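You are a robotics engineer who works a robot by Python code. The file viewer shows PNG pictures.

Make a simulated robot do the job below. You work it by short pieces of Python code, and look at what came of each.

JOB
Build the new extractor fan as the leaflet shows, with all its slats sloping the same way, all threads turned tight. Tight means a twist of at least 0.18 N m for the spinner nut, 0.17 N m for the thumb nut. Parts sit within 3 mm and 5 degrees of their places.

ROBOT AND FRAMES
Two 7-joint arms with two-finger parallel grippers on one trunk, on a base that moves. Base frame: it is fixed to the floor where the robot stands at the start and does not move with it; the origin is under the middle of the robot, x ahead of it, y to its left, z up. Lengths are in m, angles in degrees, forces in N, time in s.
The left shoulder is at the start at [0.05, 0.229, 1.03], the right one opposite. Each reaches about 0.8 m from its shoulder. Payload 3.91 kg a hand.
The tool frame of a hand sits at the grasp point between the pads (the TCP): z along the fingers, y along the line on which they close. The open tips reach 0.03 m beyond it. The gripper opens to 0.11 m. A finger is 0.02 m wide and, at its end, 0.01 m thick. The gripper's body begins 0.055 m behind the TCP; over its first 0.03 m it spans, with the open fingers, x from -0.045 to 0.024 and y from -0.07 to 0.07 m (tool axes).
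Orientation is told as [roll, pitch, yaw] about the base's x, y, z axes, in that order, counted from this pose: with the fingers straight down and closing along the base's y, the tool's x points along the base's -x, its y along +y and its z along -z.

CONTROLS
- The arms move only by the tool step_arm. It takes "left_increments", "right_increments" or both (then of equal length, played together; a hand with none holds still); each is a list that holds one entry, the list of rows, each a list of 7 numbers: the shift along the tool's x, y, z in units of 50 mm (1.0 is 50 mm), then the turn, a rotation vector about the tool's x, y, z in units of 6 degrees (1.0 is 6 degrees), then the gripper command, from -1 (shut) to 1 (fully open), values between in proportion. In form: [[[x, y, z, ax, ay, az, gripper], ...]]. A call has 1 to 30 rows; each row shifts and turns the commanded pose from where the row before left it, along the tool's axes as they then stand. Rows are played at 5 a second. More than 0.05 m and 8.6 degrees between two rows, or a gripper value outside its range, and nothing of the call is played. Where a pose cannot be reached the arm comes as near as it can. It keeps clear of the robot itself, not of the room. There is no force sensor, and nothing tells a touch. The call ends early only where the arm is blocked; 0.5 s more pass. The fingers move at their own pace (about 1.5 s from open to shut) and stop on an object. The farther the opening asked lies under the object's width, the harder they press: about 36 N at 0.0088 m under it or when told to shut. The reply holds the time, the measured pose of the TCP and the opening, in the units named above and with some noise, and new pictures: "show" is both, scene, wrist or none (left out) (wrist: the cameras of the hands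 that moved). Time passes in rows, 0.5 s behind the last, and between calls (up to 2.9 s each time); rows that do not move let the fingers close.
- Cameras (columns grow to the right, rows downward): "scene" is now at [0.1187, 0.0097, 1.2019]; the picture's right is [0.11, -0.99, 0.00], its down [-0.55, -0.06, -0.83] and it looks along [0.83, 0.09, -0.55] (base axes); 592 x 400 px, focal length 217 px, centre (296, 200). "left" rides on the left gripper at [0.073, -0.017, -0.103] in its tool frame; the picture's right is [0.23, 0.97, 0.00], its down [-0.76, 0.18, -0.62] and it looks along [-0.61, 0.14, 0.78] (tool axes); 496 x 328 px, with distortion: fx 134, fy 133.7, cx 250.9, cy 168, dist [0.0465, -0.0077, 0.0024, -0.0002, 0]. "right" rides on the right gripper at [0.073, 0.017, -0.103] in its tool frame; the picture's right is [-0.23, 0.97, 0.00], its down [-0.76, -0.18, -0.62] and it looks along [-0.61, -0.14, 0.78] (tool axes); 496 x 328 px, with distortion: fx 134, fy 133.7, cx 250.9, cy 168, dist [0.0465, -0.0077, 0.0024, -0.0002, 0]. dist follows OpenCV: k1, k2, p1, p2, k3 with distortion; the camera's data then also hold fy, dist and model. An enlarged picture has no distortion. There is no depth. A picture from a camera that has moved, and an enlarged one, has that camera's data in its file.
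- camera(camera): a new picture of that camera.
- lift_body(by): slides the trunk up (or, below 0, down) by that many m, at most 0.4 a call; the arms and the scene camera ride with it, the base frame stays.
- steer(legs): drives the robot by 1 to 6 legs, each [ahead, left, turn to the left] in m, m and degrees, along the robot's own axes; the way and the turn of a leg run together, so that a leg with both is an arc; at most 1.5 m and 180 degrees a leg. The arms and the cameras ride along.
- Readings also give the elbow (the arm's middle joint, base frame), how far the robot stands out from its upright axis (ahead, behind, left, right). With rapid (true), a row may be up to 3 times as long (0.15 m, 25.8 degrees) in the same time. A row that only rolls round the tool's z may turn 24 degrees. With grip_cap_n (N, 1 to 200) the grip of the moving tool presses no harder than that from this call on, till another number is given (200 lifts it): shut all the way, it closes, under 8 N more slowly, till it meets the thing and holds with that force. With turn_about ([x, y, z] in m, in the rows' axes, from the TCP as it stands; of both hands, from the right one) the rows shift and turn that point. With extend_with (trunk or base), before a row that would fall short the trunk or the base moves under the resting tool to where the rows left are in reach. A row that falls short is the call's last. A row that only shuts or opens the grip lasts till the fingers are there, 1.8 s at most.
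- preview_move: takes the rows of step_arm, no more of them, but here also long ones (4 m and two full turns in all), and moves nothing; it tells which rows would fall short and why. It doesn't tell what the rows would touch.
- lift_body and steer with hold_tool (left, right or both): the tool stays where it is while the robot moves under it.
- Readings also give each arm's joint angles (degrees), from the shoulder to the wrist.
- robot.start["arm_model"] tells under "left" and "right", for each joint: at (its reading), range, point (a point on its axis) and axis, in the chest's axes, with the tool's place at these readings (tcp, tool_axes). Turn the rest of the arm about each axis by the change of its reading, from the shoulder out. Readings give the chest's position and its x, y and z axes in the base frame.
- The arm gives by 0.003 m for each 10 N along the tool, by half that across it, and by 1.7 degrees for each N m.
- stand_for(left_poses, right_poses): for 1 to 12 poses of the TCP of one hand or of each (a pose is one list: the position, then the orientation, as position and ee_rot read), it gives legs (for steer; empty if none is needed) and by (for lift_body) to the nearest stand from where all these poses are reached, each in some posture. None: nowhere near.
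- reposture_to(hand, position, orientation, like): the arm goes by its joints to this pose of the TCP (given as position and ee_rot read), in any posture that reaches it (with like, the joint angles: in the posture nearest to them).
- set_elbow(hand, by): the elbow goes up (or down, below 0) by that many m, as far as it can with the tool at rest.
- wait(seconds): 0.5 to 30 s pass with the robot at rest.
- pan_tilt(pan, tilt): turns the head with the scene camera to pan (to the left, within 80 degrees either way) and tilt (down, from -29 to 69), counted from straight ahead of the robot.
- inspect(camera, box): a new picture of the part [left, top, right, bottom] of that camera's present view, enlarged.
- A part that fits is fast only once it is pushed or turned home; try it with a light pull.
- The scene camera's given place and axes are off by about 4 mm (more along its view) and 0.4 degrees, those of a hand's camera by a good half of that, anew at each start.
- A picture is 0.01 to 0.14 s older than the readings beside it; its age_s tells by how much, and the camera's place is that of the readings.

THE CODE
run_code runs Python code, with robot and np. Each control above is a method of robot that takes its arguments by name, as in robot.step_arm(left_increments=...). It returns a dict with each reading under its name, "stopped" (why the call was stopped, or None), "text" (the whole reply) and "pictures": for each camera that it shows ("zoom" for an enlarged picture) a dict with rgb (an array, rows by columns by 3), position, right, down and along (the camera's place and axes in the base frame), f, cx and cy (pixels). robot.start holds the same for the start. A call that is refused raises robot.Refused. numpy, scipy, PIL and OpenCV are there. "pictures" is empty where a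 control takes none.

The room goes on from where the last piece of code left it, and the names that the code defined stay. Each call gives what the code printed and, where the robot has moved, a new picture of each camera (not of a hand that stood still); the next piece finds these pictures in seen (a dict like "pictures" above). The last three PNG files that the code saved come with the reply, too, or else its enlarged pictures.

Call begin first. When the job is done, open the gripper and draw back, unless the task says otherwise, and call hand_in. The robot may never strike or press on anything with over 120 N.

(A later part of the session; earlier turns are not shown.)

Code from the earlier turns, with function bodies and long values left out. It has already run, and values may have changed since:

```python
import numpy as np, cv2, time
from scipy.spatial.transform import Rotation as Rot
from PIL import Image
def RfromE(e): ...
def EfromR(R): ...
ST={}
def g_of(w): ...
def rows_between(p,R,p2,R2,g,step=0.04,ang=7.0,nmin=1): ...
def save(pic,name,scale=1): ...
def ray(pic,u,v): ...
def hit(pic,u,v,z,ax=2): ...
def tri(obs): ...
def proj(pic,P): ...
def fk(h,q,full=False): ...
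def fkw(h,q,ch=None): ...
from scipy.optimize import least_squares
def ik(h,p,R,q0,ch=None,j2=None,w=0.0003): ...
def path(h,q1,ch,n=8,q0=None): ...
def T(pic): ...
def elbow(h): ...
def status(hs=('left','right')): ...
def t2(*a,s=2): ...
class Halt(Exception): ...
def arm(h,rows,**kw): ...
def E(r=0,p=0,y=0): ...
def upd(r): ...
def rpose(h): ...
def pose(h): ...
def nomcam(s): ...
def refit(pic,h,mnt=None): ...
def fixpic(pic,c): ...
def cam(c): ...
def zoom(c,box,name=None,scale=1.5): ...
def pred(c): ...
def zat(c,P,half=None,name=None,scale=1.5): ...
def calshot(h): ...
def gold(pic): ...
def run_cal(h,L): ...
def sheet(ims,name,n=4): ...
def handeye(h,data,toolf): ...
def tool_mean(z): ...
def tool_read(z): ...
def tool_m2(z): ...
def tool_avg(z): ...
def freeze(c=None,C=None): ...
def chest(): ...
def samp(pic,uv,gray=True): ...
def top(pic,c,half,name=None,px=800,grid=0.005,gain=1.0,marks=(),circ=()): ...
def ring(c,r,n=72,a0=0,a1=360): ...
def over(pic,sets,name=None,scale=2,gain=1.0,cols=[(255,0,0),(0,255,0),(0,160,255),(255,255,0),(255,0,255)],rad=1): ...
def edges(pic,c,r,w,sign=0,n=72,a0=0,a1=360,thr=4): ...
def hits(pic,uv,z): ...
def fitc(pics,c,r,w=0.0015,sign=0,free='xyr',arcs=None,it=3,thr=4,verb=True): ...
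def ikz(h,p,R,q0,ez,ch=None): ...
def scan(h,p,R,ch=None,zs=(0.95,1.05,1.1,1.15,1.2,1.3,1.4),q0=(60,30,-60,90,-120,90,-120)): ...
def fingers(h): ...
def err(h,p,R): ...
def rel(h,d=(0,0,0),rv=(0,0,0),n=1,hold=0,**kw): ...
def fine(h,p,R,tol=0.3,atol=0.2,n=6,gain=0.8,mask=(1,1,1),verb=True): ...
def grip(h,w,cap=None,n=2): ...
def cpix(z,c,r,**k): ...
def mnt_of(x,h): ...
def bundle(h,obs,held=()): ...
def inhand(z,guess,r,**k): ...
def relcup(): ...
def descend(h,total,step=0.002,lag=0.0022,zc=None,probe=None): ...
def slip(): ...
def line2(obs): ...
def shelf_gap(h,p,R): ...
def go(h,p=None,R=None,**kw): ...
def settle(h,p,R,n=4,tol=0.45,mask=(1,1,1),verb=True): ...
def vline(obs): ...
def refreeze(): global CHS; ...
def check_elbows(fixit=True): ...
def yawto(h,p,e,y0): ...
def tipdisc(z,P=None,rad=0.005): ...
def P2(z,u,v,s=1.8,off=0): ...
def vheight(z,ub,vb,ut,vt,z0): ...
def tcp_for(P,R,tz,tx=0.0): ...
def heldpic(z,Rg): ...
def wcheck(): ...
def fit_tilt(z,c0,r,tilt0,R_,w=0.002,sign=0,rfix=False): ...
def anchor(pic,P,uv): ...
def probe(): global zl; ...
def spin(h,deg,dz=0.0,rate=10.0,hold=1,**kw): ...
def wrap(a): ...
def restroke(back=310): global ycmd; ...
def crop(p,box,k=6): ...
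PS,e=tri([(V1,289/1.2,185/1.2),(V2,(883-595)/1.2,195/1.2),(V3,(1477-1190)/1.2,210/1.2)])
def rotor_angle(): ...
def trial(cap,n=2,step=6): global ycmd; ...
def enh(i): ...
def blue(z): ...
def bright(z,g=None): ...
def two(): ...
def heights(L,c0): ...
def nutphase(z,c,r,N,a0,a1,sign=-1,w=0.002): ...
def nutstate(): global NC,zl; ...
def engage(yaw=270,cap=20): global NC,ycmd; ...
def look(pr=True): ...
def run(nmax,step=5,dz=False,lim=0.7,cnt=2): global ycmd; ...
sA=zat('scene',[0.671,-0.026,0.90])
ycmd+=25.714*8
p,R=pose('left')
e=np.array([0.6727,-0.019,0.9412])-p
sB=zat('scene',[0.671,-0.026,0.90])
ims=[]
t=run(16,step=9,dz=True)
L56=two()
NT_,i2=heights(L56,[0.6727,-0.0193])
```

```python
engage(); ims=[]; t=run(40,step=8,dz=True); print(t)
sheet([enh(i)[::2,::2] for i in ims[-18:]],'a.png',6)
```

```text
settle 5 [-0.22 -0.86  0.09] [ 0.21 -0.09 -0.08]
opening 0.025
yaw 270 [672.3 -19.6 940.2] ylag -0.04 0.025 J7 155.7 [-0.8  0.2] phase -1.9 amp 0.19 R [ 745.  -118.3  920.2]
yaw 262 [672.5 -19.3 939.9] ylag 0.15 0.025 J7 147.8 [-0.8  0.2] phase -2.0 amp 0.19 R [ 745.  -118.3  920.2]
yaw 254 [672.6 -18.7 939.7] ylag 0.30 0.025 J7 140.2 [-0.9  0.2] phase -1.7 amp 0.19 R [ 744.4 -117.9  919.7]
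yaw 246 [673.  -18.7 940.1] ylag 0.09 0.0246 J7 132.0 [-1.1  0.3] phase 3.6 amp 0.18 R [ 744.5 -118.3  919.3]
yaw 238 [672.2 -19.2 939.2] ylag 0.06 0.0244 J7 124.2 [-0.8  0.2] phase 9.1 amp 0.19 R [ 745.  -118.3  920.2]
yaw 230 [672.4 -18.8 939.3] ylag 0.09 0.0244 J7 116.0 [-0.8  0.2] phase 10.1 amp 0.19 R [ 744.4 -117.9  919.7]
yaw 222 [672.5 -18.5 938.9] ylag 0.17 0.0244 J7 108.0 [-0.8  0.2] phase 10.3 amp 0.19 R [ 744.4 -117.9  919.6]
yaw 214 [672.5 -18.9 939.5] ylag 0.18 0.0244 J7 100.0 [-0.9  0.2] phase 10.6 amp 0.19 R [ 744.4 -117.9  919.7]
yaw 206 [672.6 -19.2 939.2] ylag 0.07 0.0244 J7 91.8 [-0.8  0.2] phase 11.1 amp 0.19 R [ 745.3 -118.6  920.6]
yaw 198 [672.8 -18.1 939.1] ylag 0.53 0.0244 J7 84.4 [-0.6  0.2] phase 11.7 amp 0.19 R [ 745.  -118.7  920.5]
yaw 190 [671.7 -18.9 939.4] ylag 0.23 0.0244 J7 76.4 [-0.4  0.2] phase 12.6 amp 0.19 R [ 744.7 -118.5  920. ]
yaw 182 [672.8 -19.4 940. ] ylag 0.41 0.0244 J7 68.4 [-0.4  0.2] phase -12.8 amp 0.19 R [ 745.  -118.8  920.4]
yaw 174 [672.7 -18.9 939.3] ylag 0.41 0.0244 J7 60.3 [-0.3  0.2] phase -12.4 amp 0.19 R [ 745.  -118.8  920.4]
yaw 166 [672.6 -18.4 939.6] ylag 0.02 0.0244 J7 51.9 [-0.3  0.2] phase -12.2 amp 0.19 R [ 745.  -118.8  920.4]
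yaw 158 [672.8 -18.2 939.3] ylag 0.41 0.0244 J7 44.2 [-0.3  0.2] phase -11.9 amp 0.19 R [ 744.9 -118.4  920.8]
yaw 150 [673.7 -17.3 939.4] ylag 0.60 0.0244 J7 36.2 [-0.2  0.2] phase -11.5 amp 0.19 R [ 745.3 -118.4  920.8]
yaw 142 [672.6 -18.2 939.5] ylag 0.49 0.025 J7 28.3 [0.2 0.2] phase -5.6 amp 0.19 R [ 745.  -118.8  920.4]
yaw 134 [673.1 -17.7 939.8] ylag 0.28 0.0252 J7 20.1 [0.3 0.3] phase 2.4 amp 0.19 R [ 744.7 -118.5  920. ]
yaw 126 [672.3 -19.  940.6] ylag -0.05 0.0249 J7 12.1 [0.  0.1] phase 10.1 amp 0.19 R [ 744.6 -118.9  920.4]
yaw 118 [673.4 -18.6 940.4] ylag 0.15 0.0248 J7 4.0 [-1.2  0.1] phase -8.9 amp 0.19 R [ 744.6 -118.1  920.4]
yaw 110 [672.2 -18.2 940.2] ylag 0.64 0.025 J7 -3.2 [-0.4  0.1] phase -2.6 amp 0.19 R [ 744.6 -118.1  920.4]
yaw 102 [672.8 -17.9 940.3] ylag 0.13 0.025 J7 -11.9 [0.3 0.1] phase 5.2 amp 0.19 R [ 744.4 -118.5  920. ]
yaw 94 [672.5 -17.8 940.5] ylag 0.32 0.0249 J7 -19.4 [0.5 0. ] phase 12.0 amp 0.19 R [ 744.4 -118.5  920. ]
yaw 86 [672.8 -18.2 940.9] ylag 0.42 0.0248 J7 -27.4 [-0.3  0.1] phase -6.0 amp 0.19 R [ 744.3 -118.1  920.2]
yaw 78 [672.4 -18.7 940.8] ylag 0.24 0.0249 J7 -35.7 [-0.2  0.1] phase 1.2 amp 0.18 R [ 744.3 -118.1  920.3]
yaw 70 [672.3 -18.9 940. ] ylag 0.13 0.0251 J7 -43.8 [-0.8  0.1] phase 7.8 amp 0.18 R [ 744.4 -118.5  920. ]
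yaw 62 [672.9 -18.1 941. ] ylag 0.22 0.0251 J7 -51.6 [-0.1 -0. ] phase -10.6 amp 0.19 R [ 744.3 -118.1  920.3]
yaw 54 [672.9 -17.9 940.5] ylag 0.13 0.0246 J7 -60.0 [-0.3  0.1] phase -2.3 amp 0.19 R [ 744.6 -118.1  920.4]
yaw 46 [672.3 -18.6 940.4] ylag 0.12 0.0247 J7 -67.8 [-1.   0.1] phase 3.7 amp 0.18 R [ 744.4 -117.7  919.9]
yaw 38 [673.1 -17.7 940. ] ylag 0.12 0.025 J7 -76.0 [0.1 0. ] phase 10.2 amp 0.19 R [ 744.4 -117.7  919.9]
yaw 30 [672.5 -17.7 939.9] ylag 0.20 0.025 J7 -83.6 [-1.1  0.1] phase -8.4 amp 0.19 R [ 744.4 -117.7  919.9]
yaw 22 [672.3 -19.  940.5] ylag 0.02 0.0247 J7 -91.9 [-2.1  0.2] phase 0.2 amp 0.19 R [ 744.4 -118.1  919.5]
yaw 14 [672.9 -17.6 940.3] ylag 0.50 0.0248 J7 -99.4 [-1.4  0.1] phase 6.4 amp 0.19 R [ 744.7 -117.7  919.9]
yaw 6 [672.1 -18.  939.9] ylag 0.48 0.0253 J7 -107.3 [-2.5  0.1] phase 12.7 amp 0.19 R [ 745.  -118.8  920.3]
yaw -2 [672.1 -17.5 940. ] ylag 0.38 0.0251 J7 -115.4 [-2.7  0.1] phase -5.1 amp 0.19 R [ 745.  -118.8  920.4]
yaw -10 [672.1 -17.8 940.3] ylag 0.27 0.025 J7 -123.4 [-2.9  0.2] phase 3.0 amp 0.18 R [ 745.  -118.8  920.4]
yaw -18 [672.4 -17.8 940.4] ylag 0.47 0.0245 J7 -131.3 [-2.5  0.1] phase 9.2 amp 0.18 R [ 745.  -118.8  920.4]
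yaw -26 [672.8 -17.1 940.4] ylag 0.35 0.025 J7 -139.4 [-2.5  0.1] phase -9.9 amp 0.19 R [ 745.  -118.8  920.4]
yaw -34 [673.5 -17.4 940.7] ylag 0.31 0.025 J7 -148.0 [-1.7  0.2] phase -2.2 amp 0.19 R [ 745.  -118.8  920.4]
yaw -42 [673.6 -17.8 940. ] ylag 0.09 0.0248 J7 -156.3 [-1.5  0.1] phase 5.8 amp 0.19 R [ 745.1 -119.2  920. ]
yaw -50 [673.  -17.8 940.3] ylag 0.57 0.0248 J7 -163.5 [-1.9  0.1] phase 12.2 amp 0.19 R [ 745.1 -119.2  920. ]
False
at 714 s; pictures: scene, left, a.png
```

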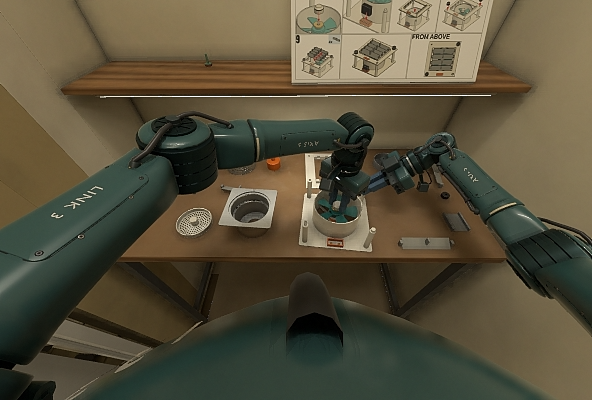

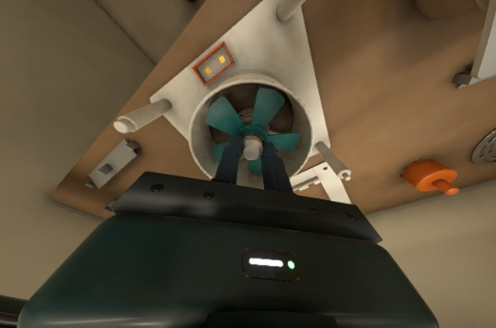

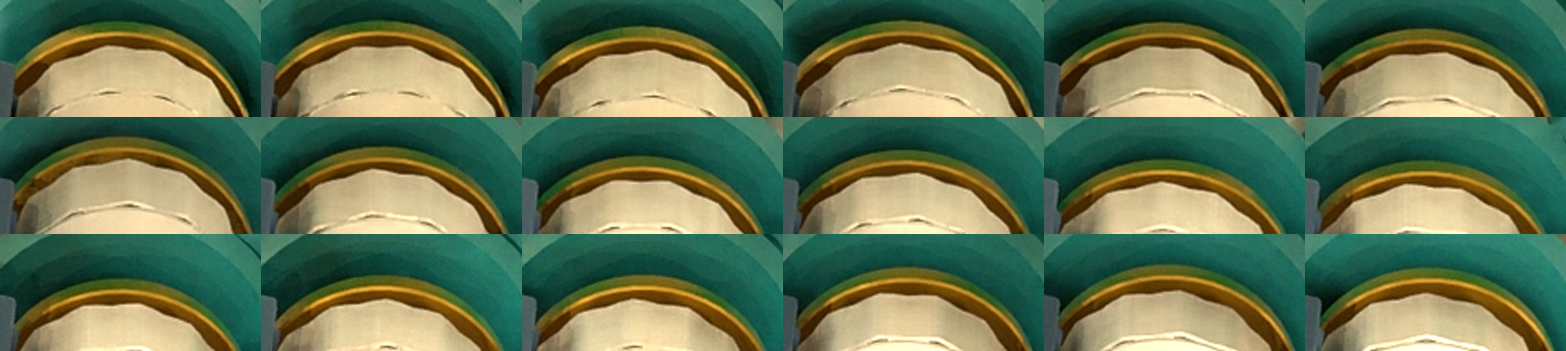

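```python
grip('left',0.036,n=2)
grip('right',0.02,n=2); grip('right',0,cap=10,n=4)
def shoulder_row():
    z=zoom('right',[215,135,297,190]); return z
z0=shoulder_row(); p0=pose('right')[0].copy(); zc=p0[2]; g0=cv2.cvtColor(z0['rgb'],cv2.COLOR_RGB2GRAY)
u,v=proj(z0,[PS[0],PS[1],PS[2]+0.004])[0].astype(int); tpl=g0[v-45:v+35,u-25:u+25]
for i in range(9):
    rel('right',[0,0,-0.001],hold=1); zc-=0.001; p=pose('right')[0]
    g=cv2.cvtColor(shoulder_row()['rgb'],cv2.COLOR_RGB2GRAY); m=cv2.matchTemplate(g,tpl,cv2.TM_CCOEFF_NORMED); y,x=np.unravel_index(m.argmax(),m.shape)
    print('cmd down',i+1,'moved',((p-p0)*1000).round(1),'lag %.1f'%((p[2]-zc)*1000),'image shift mm %.1f'%((y-(v-45))/z0['f']*143),m.max().round(2))
Image.fromarray(np.hstack([g0,g])).save('a.png')
```

```text
opening 0.0355
opening 0.0205
opening 0.0137
cmd down 1 moved [-0.4 -0.8 -0.9] lag 0.1 image shift mm 0.0 0.99
cmd down 2 moved [-0.2 -0.4 -0.5] lag 1.5 image shift mm 0.0 0.99
cmd down 3 moved [ 0.1 -0.3  0.9] lag 3.9 image shift mm 0.0 0.98
cmd down 4 moved [-0.4 -0.7  0.5] lag 4.5 image shift mm 0.0 0.94
cmd down 5 moved [ 0.3 -0.5 -0.1] lag 4.9 image shift mm 0.4 0.93
cmd down 6 moved [ 0.2 -0.5  0.6] lag 6.6 image shift mm 0.5 0.94
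cmd down 7 moved [-0.4 -0.1 -1.6] lag 5.4 image shift mm 1.3 0.87
cmd down 8 moved [-0.1 -1.  -1.6] lag 6.4 image shift mm 1.8 0.88
cmd down 9 moved [ 0.  -0.8 -2.3] lag 6.7 image shift mm 2.7 0.84
at 722 s; pictures: scene, left, a.png
```

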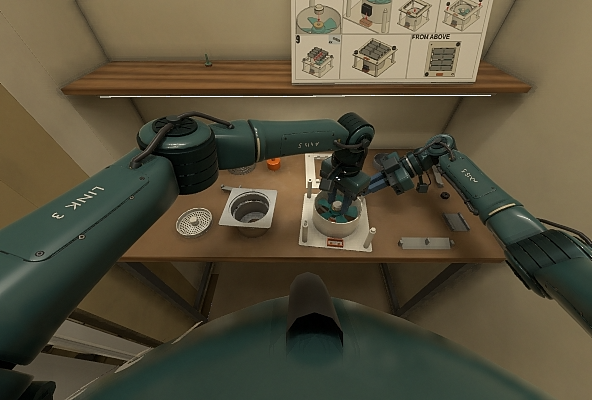

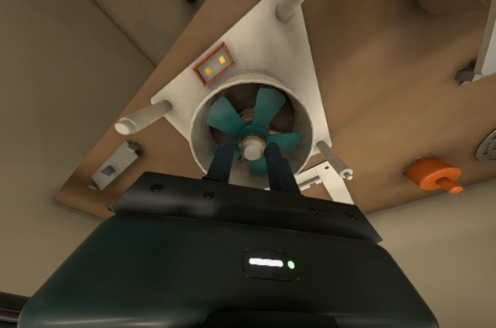

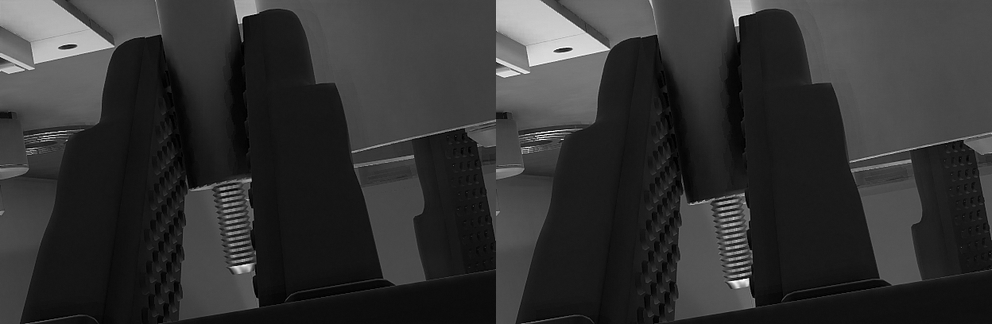

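```python
rel('right',[0,0,0.006],n=2); grip('right',0.02,n=2); rel('right',[0,0,0.003],hold=1); grip('right',0,cap=30,n=3)
def run(nmax,step=5,dz=False,lim=0.7,cnt=2):
    global ycmd
    ph=look(); k=0
    for i in range(nmax):
        if ST['left_joint angles'][6]<-158: return False
        r=spin('left',step,dz=step/360*0.001 if dz else 0); ycmd-=step; ph2=look(); sl=(ph2-ph+8)%(360/14)-8; ph=ph2
        k=k+1 if sl>lim*step else 0
        if r['stopped'] or k>=cnt: print('slip',sl); return True
    return False
rel('left',[0,0,0.03],n=3); L78=two(); NT_,i2=heights(L78,[0.673,-0.0165])
engage(yaw=230,cap=27); ims=[]; t=run(14,step=6,cnt=3); print(t)
```

```text
opening 0.0197
opening 0.0134
washer [673.4306 -18.3772 902.7645] nut [673.6739 -17.8734 921.8725] [0.15, 0.15] nut top over washer foot 19.11
settle 5 [ 0.04  0.97 -0.8 ] [0.23 0.01 0.34]
opening 0.0249
yaw 230 [673.3 -18.2 942. ] ylag -0.32 0.0249 J7 115.2 [ 0.5 -0.3] phase -10.6 amp 0.19 R [ 743.9 -118.6  920.9]
yaw 224 [673.5 -18.  942.2] ylag -0.06 0.0245 J7 109.4 [ 0.5 -0.2] phase -4.8 amp 0.19 R [ 743.6 -118.4  920.4]
yaw 218 [673.6 -17.5 942. ] ylag 0.41 0.0245 J7 103.9 [ 0.9 -0.2] phase 0.0 amp 0.19 R [ 743.6 -118.8  920.7]
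yaw 212 [673.9 -16.9 941.9] ylag 0.26 0.0245 J7 97.7 [ 1.3 -0.2] phase 4.1 amp 0.18 R [ 743.6 -118.8  920.8]
yaw 206 [673.8 -17.2 942. ] ylag 0.22 0.0251 J7 91.7 [ 1.7 -0.3] phase 8.3 amp 0.19 R [ 743.6 -118.8  920.8]
yaw 200 [674.3 -17.4 942.3] ylag 0.10 0.0249 J7 85.4 [ 1.2 -0.3] phase -12.7 amp 0.19 R [ 743.7 -119.2  920.4]
yaw 194 [674.4 -16.9 942.2] ylag -0.23 0.0247 J7 79.1 [ 1.4 -0.3] phase -6.7 amp 0.18 R [ 743.3 -119.2  920.3]
yaw 188 [673.5 -16.9 941.7] ylag -0.12 0.0247 J7 73.8 [ 1.7 -0.2] phase -0.5 amp 0.18 R [ 743.8 -119.2  921.2]
slip 6.162246111718503
True
at 741 s; pictures: scene, right, left, 1431_zoom.png, 1433_zoom.png, 1435_zoom.png
```

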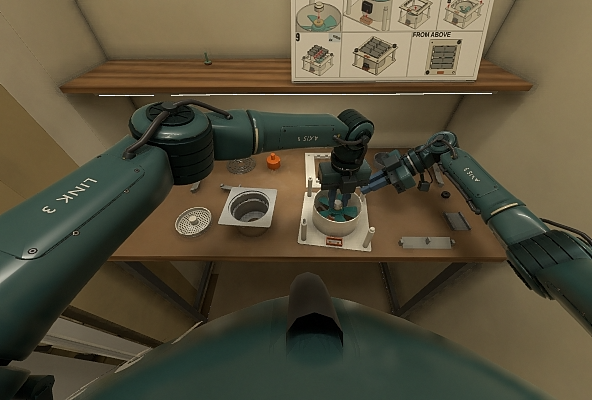

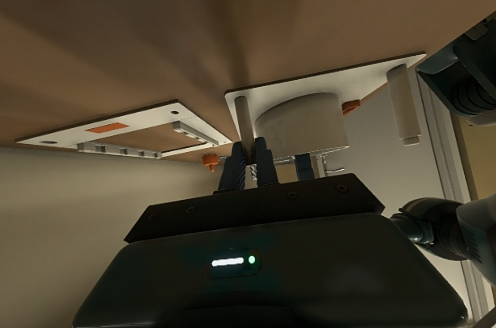

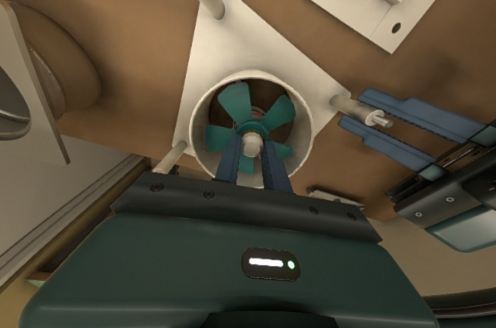

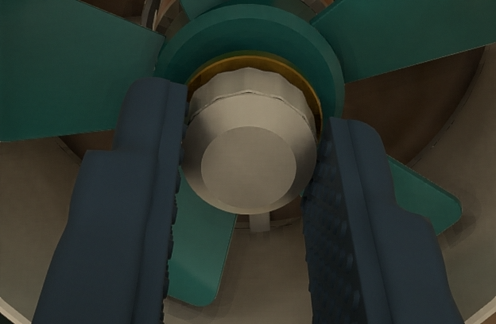

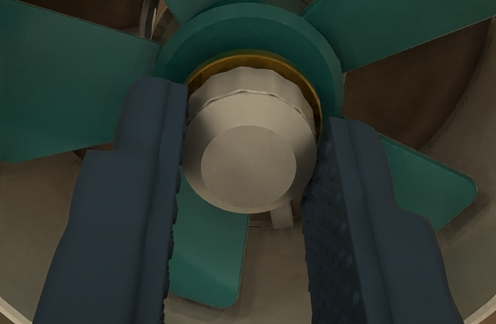

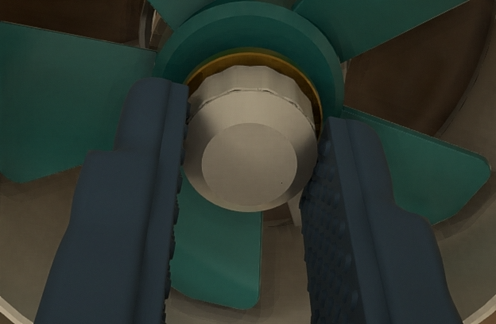

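```python
grip('left',0.036,n=2); rel('left',[0,0,0.03],n=3); L9=two()
_,i3=heights(L9,[0.6738,-0.0172]); _,i1=heights(L56,[0.6727,-0.0193])
sheet([cv2.resize(i[60:420,250:700],None,fx=1.3,fy=1.3) for i in [i1[0],i2[0],i3[0],i1[1],i2[1],i3[1]]],'a.png',3)
```

```text
opening 0.0355
washer [675.2559 -17.1855 903.6413] nut [675.3099 -16.9266 922.4541] [0.51, 0.51] nut top over washer foot 18.81
washer [672.7847 -18.7262 903.3564] nut [672.7168 -19.0698 920.5628] [0.12, 0.12] nut top over washer foot 17.21
at 748 s; pictures: scene, left, a.png
```

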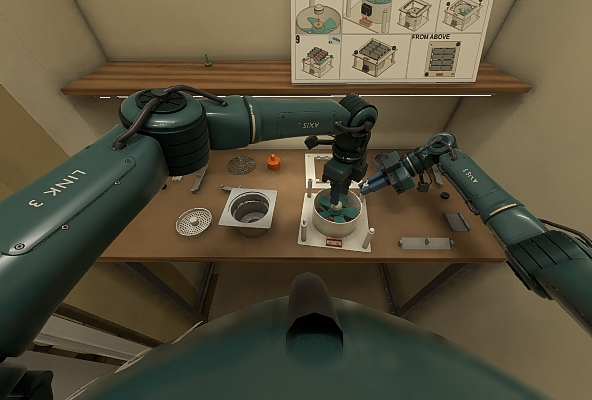

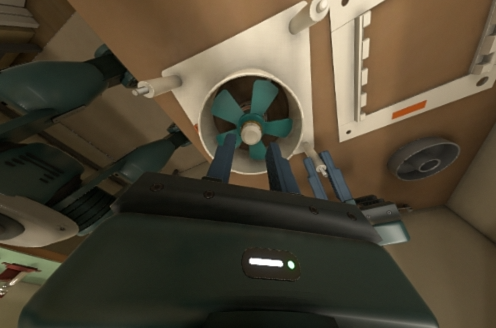

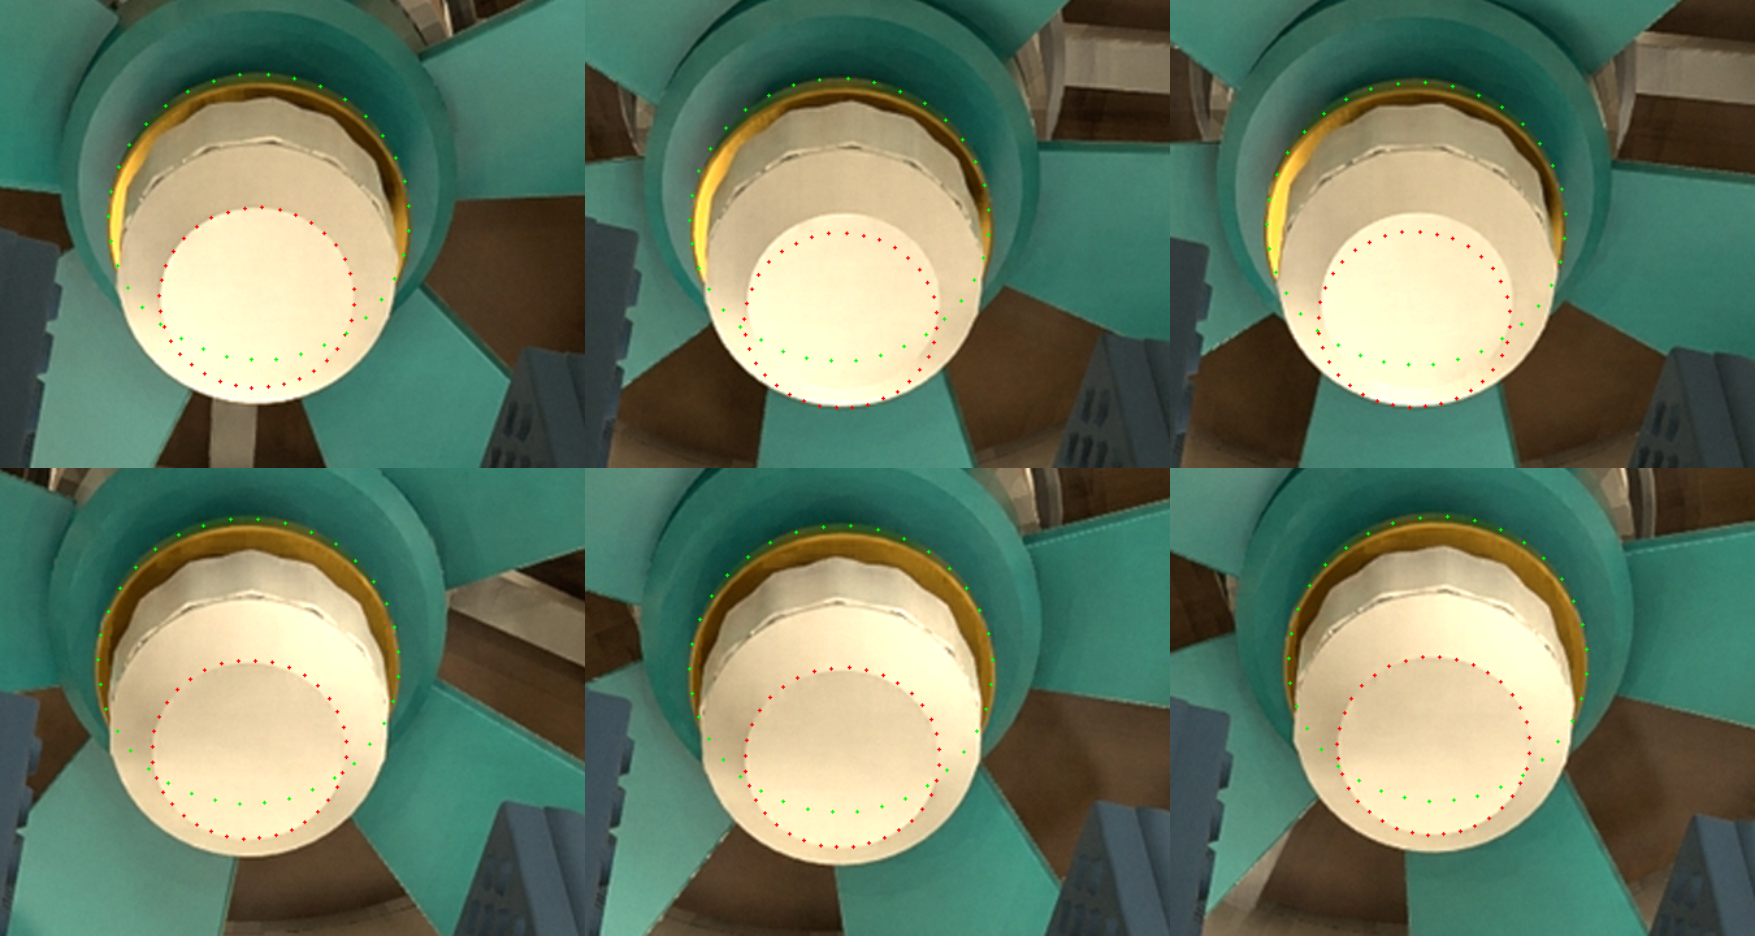

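```python
grip('right',0.03,cap=200,n=2)
p,R=pose('right'); go('right',p-R[:,2]*0.05,R,step=0.015)
go('left',[0.66,0.03,1.03],E(0,0,130),chunk=6,ang=8); go('left',[0.62,0.10,1.03],E(0,-15,40),chunk=6,ang=8)
go('right',[0.71,-0.17,0.99],E(0,0,-270),chunk=3)
go('right',[0.70,-0.17,0.99],E(0,0,-160),chunk=5,ang=8); go('right',[0.69,-0.16,1.0],E(0,-10,-50),chunk=5,ang=8)
go('right',[0.6135,-0.168,1.06],E(0,-45,-5),chunk=2)
r=upd(robot.set_elbow(hand='right',by=-0.15)); status()
```

```text
opening 0.0303
left [0.6194 0.099  1.0308] [  0.1 -14.5  39.9] open 0.0355 J [101.2, 12.2, -101.6, 98.7, -92.3, 87.8, -54.4] el [0.532 0.361 1.265]
right [ 0.6138 -0.1678  1.06  ] [  0.1 -45.2  -5.1] open 0.0303 J [19.3, 25.0, -7.6, 139.9, -163.8, 109.8, -152.5] el [ 0.343 -0.278  0.95 ]
chest [0.183  0.0842 1.2109] hd 8.3 out [0.48, 0.295, 0.33, 0.42] t 783.5
at 784 s; pictures: scene, right, left
```

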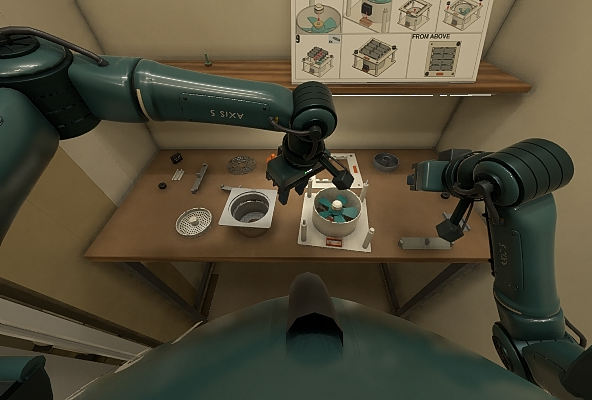

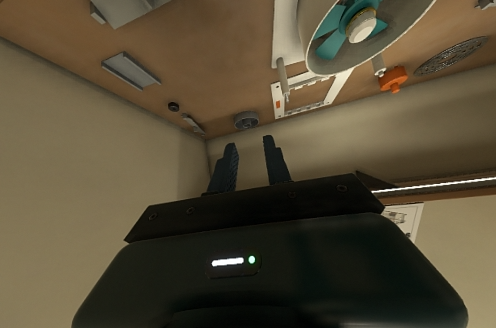

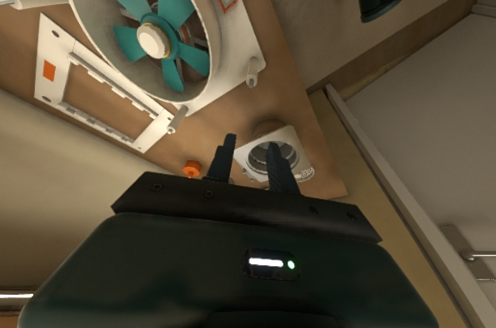

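```python
r=upd(robot.steer(legs=[[0.125,-0.05,0]])); upd(robot.wait(seconds=1.0)); refreeze(); status()
go('left',[0.74,0.08,1.01],E(0,-30,30),chunk=4,w=0.055)
r=upd(robot.set_elbow(hand='left',by=-0.3)); status(('left',))
CP=np.array([0.951,0.540,0.877]); Rc=E(0,-30,60.5)
scan('left',tcp_for(CP-[0,0,0.008],Rc,0.02),Rc,zs=(1.05,1.1,1.15))
go('left',[0.80,0.22,0.99],E(0,-30,30),chunk=2,step=0.025)
go('left',[0.83,0.38,0.965],E(0,-30,35),chunk=2,step=0.025)
r=upd(robot.set_elbow(hand='left',by=-0.05)); status(('left',))
go('left',[0.86,0.47,0.925],E(0,-30,35),chunk=1,step=0.02); upd(robot.wait(seconds=0.5)); status(('left',))
C1=zat('left',CP-[0,0,0.014]); over(bright(C1),[CP[None]],'a.png',scale=2,rad=2)
```

```text
left [0.7472 0.0498 1.0293] [  0.1 -14.5  40. ] open 0.0355 J [101.2, 12.2, -101.6, 98.7, -92.3, 87.8, -54.4] el [0.661 0.312 1.265]
right [ 0.7423 -0.2169  1.0587] [ -0.  -45.2  -4.9] open 0.0303 J [19.4, 25.0, -7.7, 139.9, -163.9, 109.9, -152.5] el [ 0.477 -0.321  0.949]
chest [0.3108 0.034  1.2094] hd 8.7 out [0.48, 0.295, 0.33, 0.42] t 786.2
left [0.7389 0.0803 1.0113] [  0.1 -29.7  30.1] open 0.0545 J [73.9, 15.8, -80.9, 111.1, -130.1, 114.3, -65.3] el [0.651 0.328 1.131]
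chest [0.3108 0.034  1.2115] hd 8.7 out [0.467, 0.295, 0.348, 0.421] t 789.1
left [0.9461 0.5313 0.8863] [  0. -30.  60.]
    [  58.   28.  -32.   36. -164.   71. -121.] err 0.0 0.0 el [0.604 0.401 1.077] wr [0.899 0.449 1.051]
    [  63.   33.  -56.   36. -145.   68. -115.] err 0.0 0.0 el [0.604 0.419 1.1  ] wr [0.899 0.449 1.051]
    [  77.   35. -103.   36. -110.   58. -106.] err 0.0 0.0 el [0.616 0.427 1.15 ] wr [0.899 0.449 1.051]
left [0.8313 0.379  0.9649] [ -0.3 -29.9  34.9] open 0.0545 J [36.4, 44.4, -31.6, 104.2, -150.5, 97.4, -117.6] el [0.509 0.474 1.034]
chest [0.3108 0.034  1.2103] hd 8.7 out [0.562, 0.295, 0.513, 0.421] t 798.1
left [0.8591 0.4712 0.9259] [  0.  -30.1  35.1] open 0.0545 J [36.7, 51.0, -33.4, 88.7, -145.3, 80.5, -125.5] el [0.492 0.498 1.057]
chest [0.3108 0.034  1.2103] hd 8.7 out [0.591, 0.295, 0.534, 0.421] t 802.3
at 802 s; pictures: scene, right, left, a.png
```

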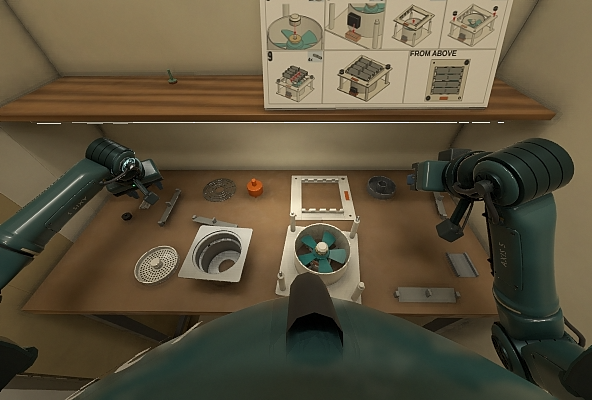

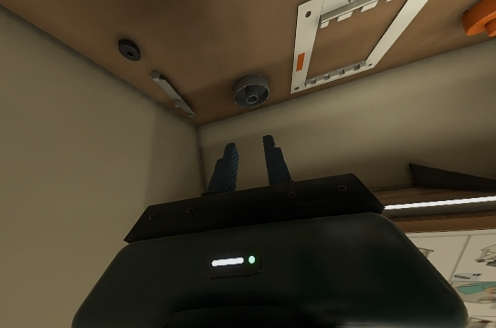

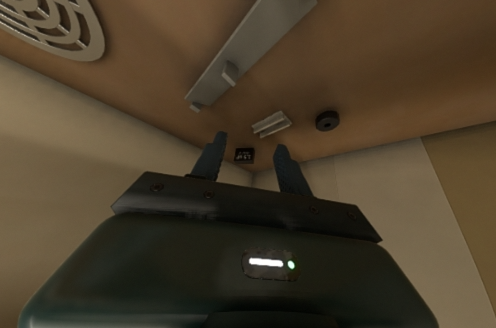

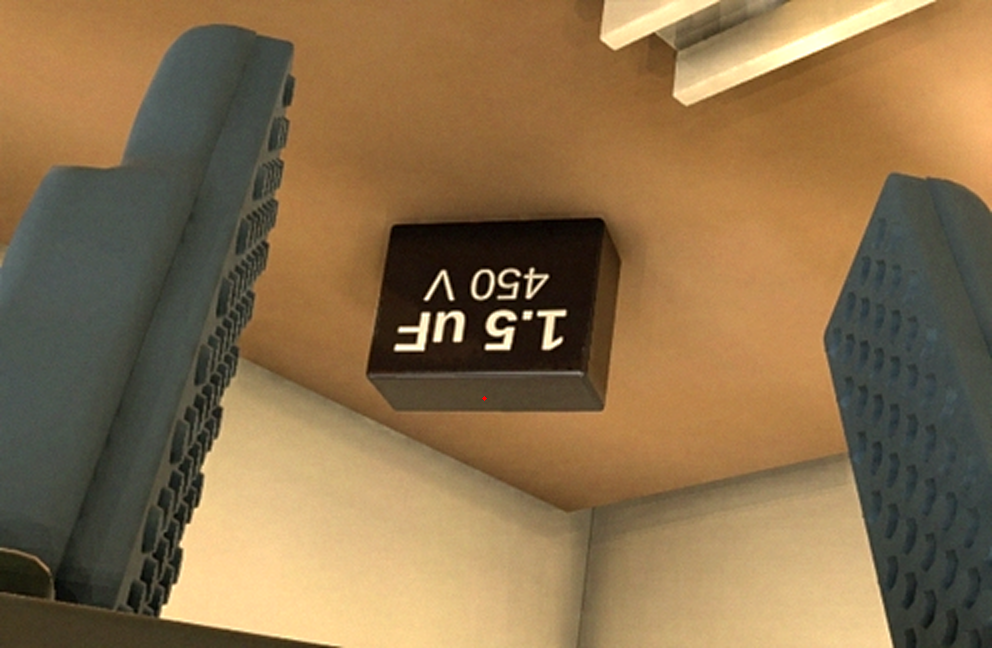

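```python
def Rz(a): return Rot.from_euler('z',a,degrees=True).as_matrix()
def boxpts(x,z0,signs):
    u,v,yaw,L,W,H=x
    return np.array([np.array([u,v,z0*1000])+Rz(yaw)@[a*W/2,b*L/2,c*H] for a,b,c in signs])/1000
def fitbox(obs,x0,z0):
    def res(x): return np.concatenate([(proj(z,boxpts(x,z0,[s]))[0]-np.array(uv)) for z,s,uv in obs])
    s=least_squares(res,x0);print(s.x.round(2),'rms px',s.fun.std().round(2));return s.x
o1=[(C1,s,(u/2,v/2)) for s,(u,v) in [((-1,-1,0),(391,224)),((-1,1,0),(604,217)),((1,1,0),(623,259)),((-1,-1,1),(365,375)),((-1,1,1),(585,373)),((1,-1,1),(395,412)),((1,1,1),(605,411))]]
xb=fitbox(o1,[951,540,60,35,13,28],0.8495)
```

```text
[949.62 538.96  61.27  35.66  13.5   27.32] rms px 0.21
at 802 s; pictures: none, as the robot has not moved
```

```python
yc=61.3; Rc=E(0,-33,yc); fw=np.array([np.cos(np.radians(yc)),np.sin(np.radians(yc)),0])
pc=np.array([0.9496,0.539,0.8935])-fw*0.0105
print(shelf_gap('left',pc,Rc),shelf_gap('left',pc+[0,0,0.011],Rc))
go('left',[0.885,0.475,0.906],E(0,-33,48),chunk=2,step=0.015); status(('left',))
go('left',pc-fw*0.032+[0,0,0.003],Rc,chunk=2,step=0.015); settle('left',pc-fw*0.032+[0,0,0.003],Rc); status(('left',))
C2=zat('left',[0.9496,0.539,0.865])
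SG=[(a,b,c) for a in(-1,1) for b in(-1,1) for c in(0,1)]
over(bright(C2),[boxpts(xb,0.8495,SG),fingers('left')],'a.png',scale=2,rad=2); s=zat('scene',[0.92,0.48,0.93],half=70); over(s,[],'b.png',scale=1.5,gain=1.5)
```

```text
0.020152592090369396 0.009152592090369498
left [0.8852 0.4736 0.906 ] [  0.3 -33.1  47.5] open 0.0545 J [42.1, 44.2, -38.9, 78.7, -154.4, 81.4, -113.9] el [0.524 0.471 1.049]
chest [0.3108 0.034  1.2107] hd 8.7 out [0.62, 0.295, 0.508, 0.421] t 803.8
settle 3 [ 0.14  0.68 -0.41] [-0.22  0.14  0.24]
left [0.929  0.501  0.8969] [ -0.  -33.3  61.1] open 0.0545 J [59.5, 38.6, -58.9, 54.3, -147.6, 75.4, -103.1] el [0.58  0.447 1.091]
chest [0.3108 0.034  1.2108] hd 8.7 out [0.665, 0.295, 0.504, 0.421] t 807.9
at 808 s; pictures: scene, left, a.png, b.png
```

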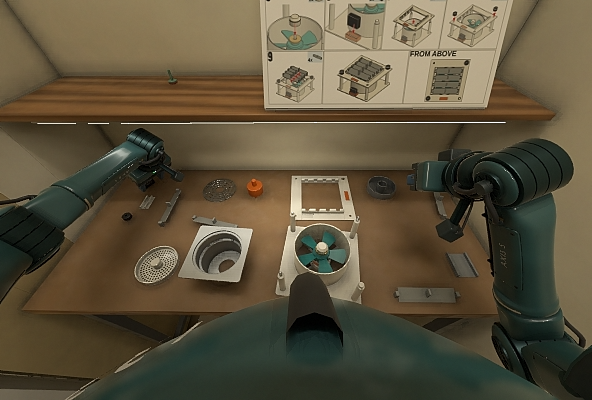

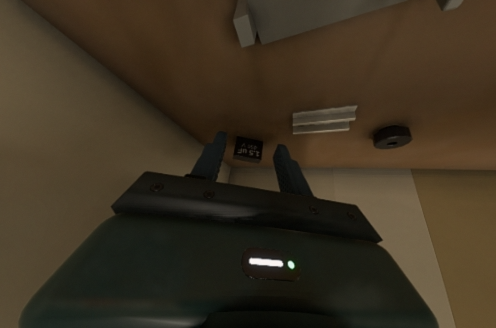

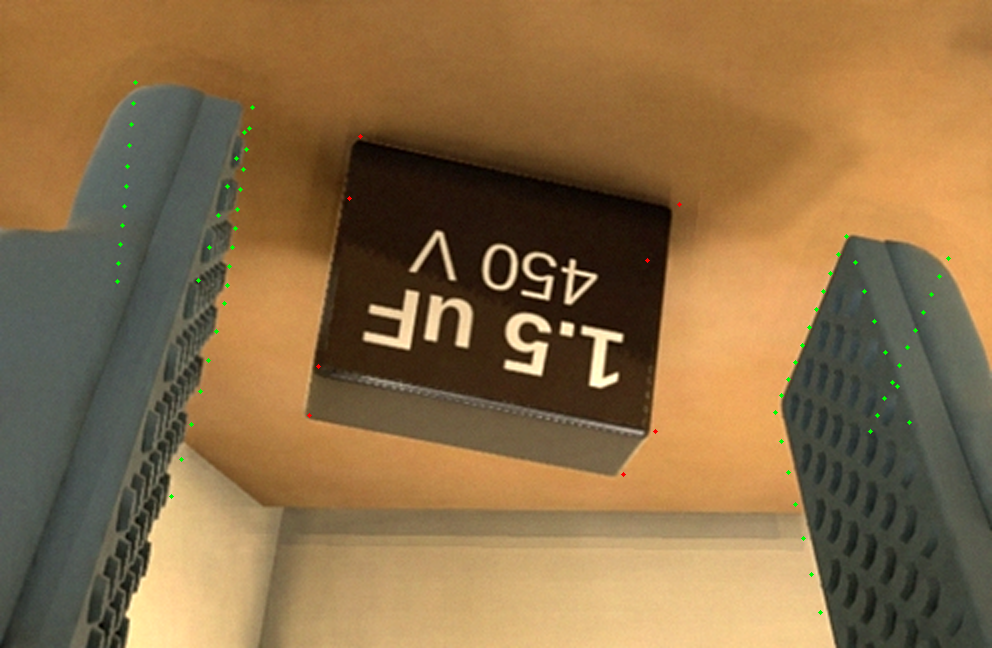

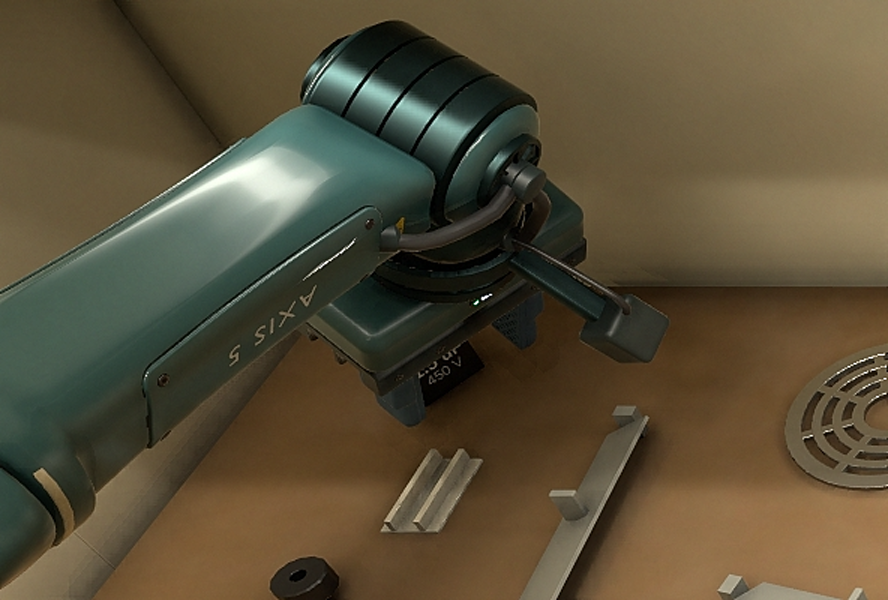

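```python
o2=[(C2,s,(u/2,v/2)) for s,(u,v) in [((-1,-1,0),(355,139)),((-1,1,0),(673,208)),((-1,-1,1),(313,371)),((-1,1,1),(649,436)),((1,-1,1),(305,417)),((1,1,1),(618,477))]]
xb2=fitbox(o2,xb,0.8495)
pc=np.array([xb2[0]/1000,xb2[1]/1000,0.8935])-fw*0.0105
go('left',pc,Rc,chunk=2,step=0.01); settle('left',pc,Rc)
grip('left',0,cap=25,n=4); pg,Rg=pose('left'); status(('left',))
C3=zat('left',[xb2[0]/1000,xb2[1]/1000,0.865]); over(bright(C3),[boxpts(xb2,0.8495,SG),fingers('left')],'a.png',scale=2,rad=2)
rel('left',[0,0,0.011],n=3)
go('left',pc-fw*0.04+[0,0,0.011],Rc,chunk=2,step=0.015)
go('left',[0.885,0.475,0.908],E(0,-33,50),chunk=2,step=0.015)
go('left',[0.85,0.46,0.94],E(0,-33,40),chunk=2,step=0.015); status(('left',))
p,R=pose('left'); C4=zat('left',p+R@Rg.T@(np.array([xb2[0]/1000,xb2[1]/1000,0.865])-pg)); over(bright(C4),[],'b.png',scale=2)
```

```text
[950.35 539.24  61.07  35.68  13.04  27.56] rms px 0.12
settle 2 [0.34 0.02 0.35] [-0.26  0.07 -0.32]
opening 0.0352
left [0.9453 0.531  0.8924] [  0.1 -33.2  61.1] open 0.0352 J [62.9, 34.8, -59.1, 40.5, -146.5, 68.8, -109.7] el [0.601 0.426 1.099]
chest [0.3108 0.034  1.2108] hd 8.7 out [0.681, 0.295, 0.528, 0.421] t 812.2
left [0.8496 0.4594 0.9394] [ -0.1 -33.   39.9] open 0.0352 J [29.5, 42.0, -19.0, 94.3, -158.6, 89.6, -127.0] el [0.492 0.465 1.013]
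chest [0.3108 0.034  1.209 ] hd 8.7 out [0.577, 0.295, 0.502, 0.421] t 819.8
at 820 s; pictures: scene, left, a.png, b.png
```

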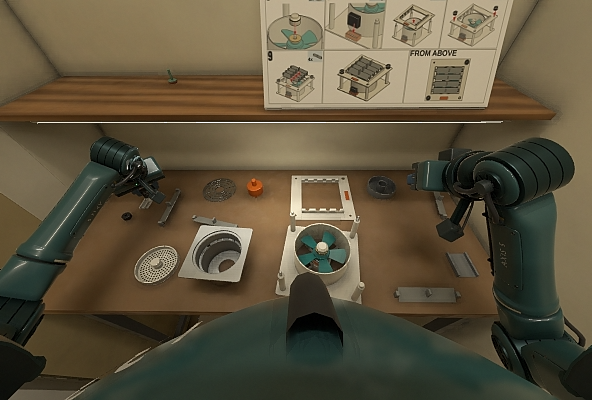

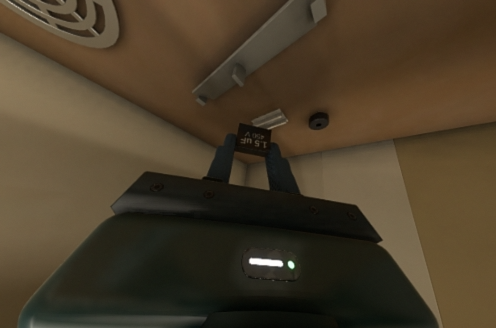

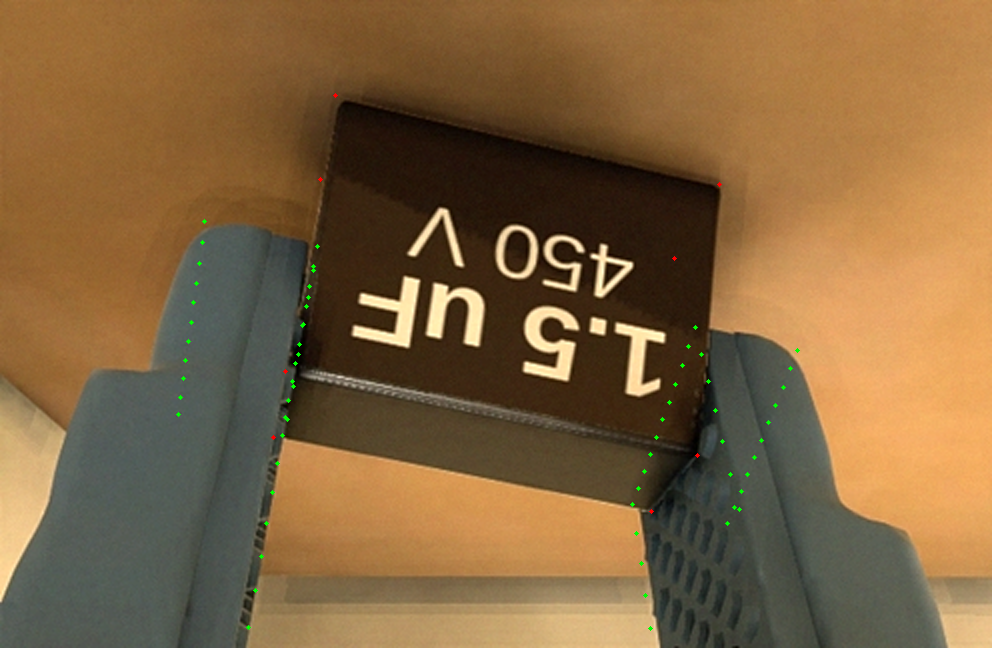

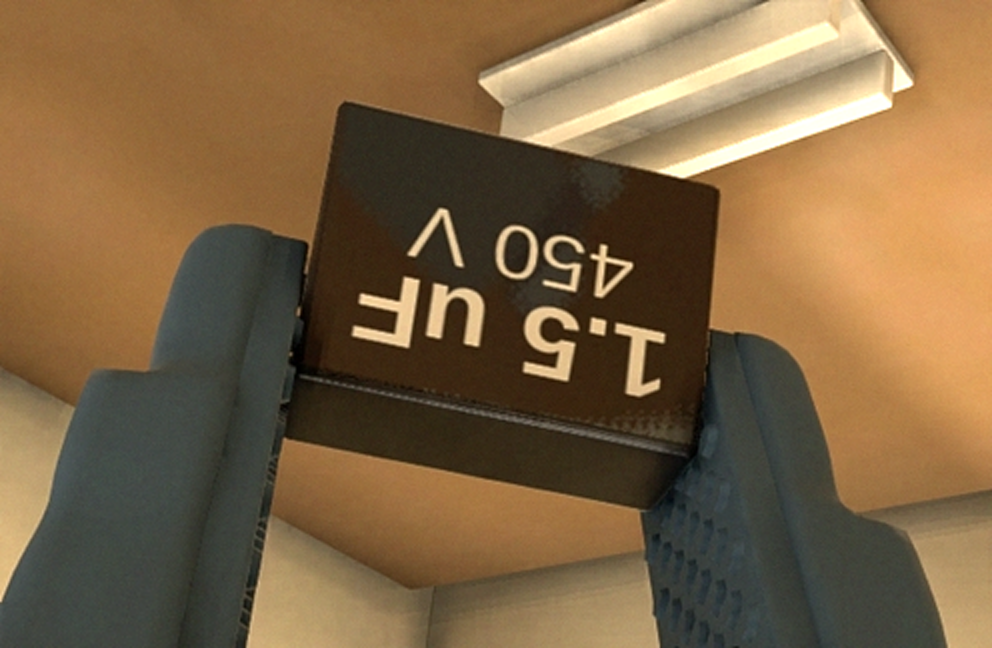

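```python
go('left',[0.81,0.36,0.975],E(0,-30,35),chunk=2,step=0.025)
go('left',[0.78,0.20,1.01],E(0,-25,35),chunk=2,step=0.025)
go('left',[0.72,0.06,1.04],E(0,-10,40),chunk=3,step=0.025); status(('left',))
r=upd(robot.steer(legs=[[-0.13,0.05,0]])); upd(robot.wait(seconds=1.0)); refreeze(); status()
go('left',[0.60,0.08,1.04],E(0,0,110),chunk=6,ang=8); go('left',[0.60,0.08,1.04],E(0,-10,180),chunk=6,ang=8)
p,R=pose('left'); s=zat('scene',p-[0,0,0.025]); over(bright(s),[],'a.png',scale=2); status(('left',))
```

```text
left [0.719  0.0608 1.0381] [  0.2 -10.3  40.1] open 0.0352 J [87.2, 17.0, -84.5, 105.2, -99.6, 101.6, -53.4] el [0.661 0.337 1.198]
chest [0.3108 0.034  1.211 ] hd 8.7 out [0.46, 0.295, 0.353, 0.42] t 827.9
left [0.5853 0.1074 1.0369] [  0.3 -10.1  39.9] open 0.0352 J [87.1, 17.0, -84.4, 105.0, -99.5, 101.6, -53.7] el [0.526 0.383 1.195]
right [ 0.6079 -0.1703  1.0596] [  0.1 -45.2  -5.2] open 0.0303 J [19.4, 24.9, -7.6, 139.9, -163.9, 109.9, -152.5] el [ 0.341 -0.276  0.951]
chest [0.1767 0.0814 1.21  ] hd 8.6 out [0.46, 0.295, 0.354, 0.42] t 830.5
left [0.6004 0.0789 1.04  ] [  -0.3  -10.1 -179.9] open 0.0352 J [84.9, 12.2, -80.4, 87.1, -85.7, 101.2, 75.6] el [0.534 0.36  1.188]
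chest [0.1767 0.0814 1.21  ] hd 8.6 out [0.543, 0.295, 0.335, 0.42] t 836.4
at 836 s; pictures: scene, right, left, a.png
```

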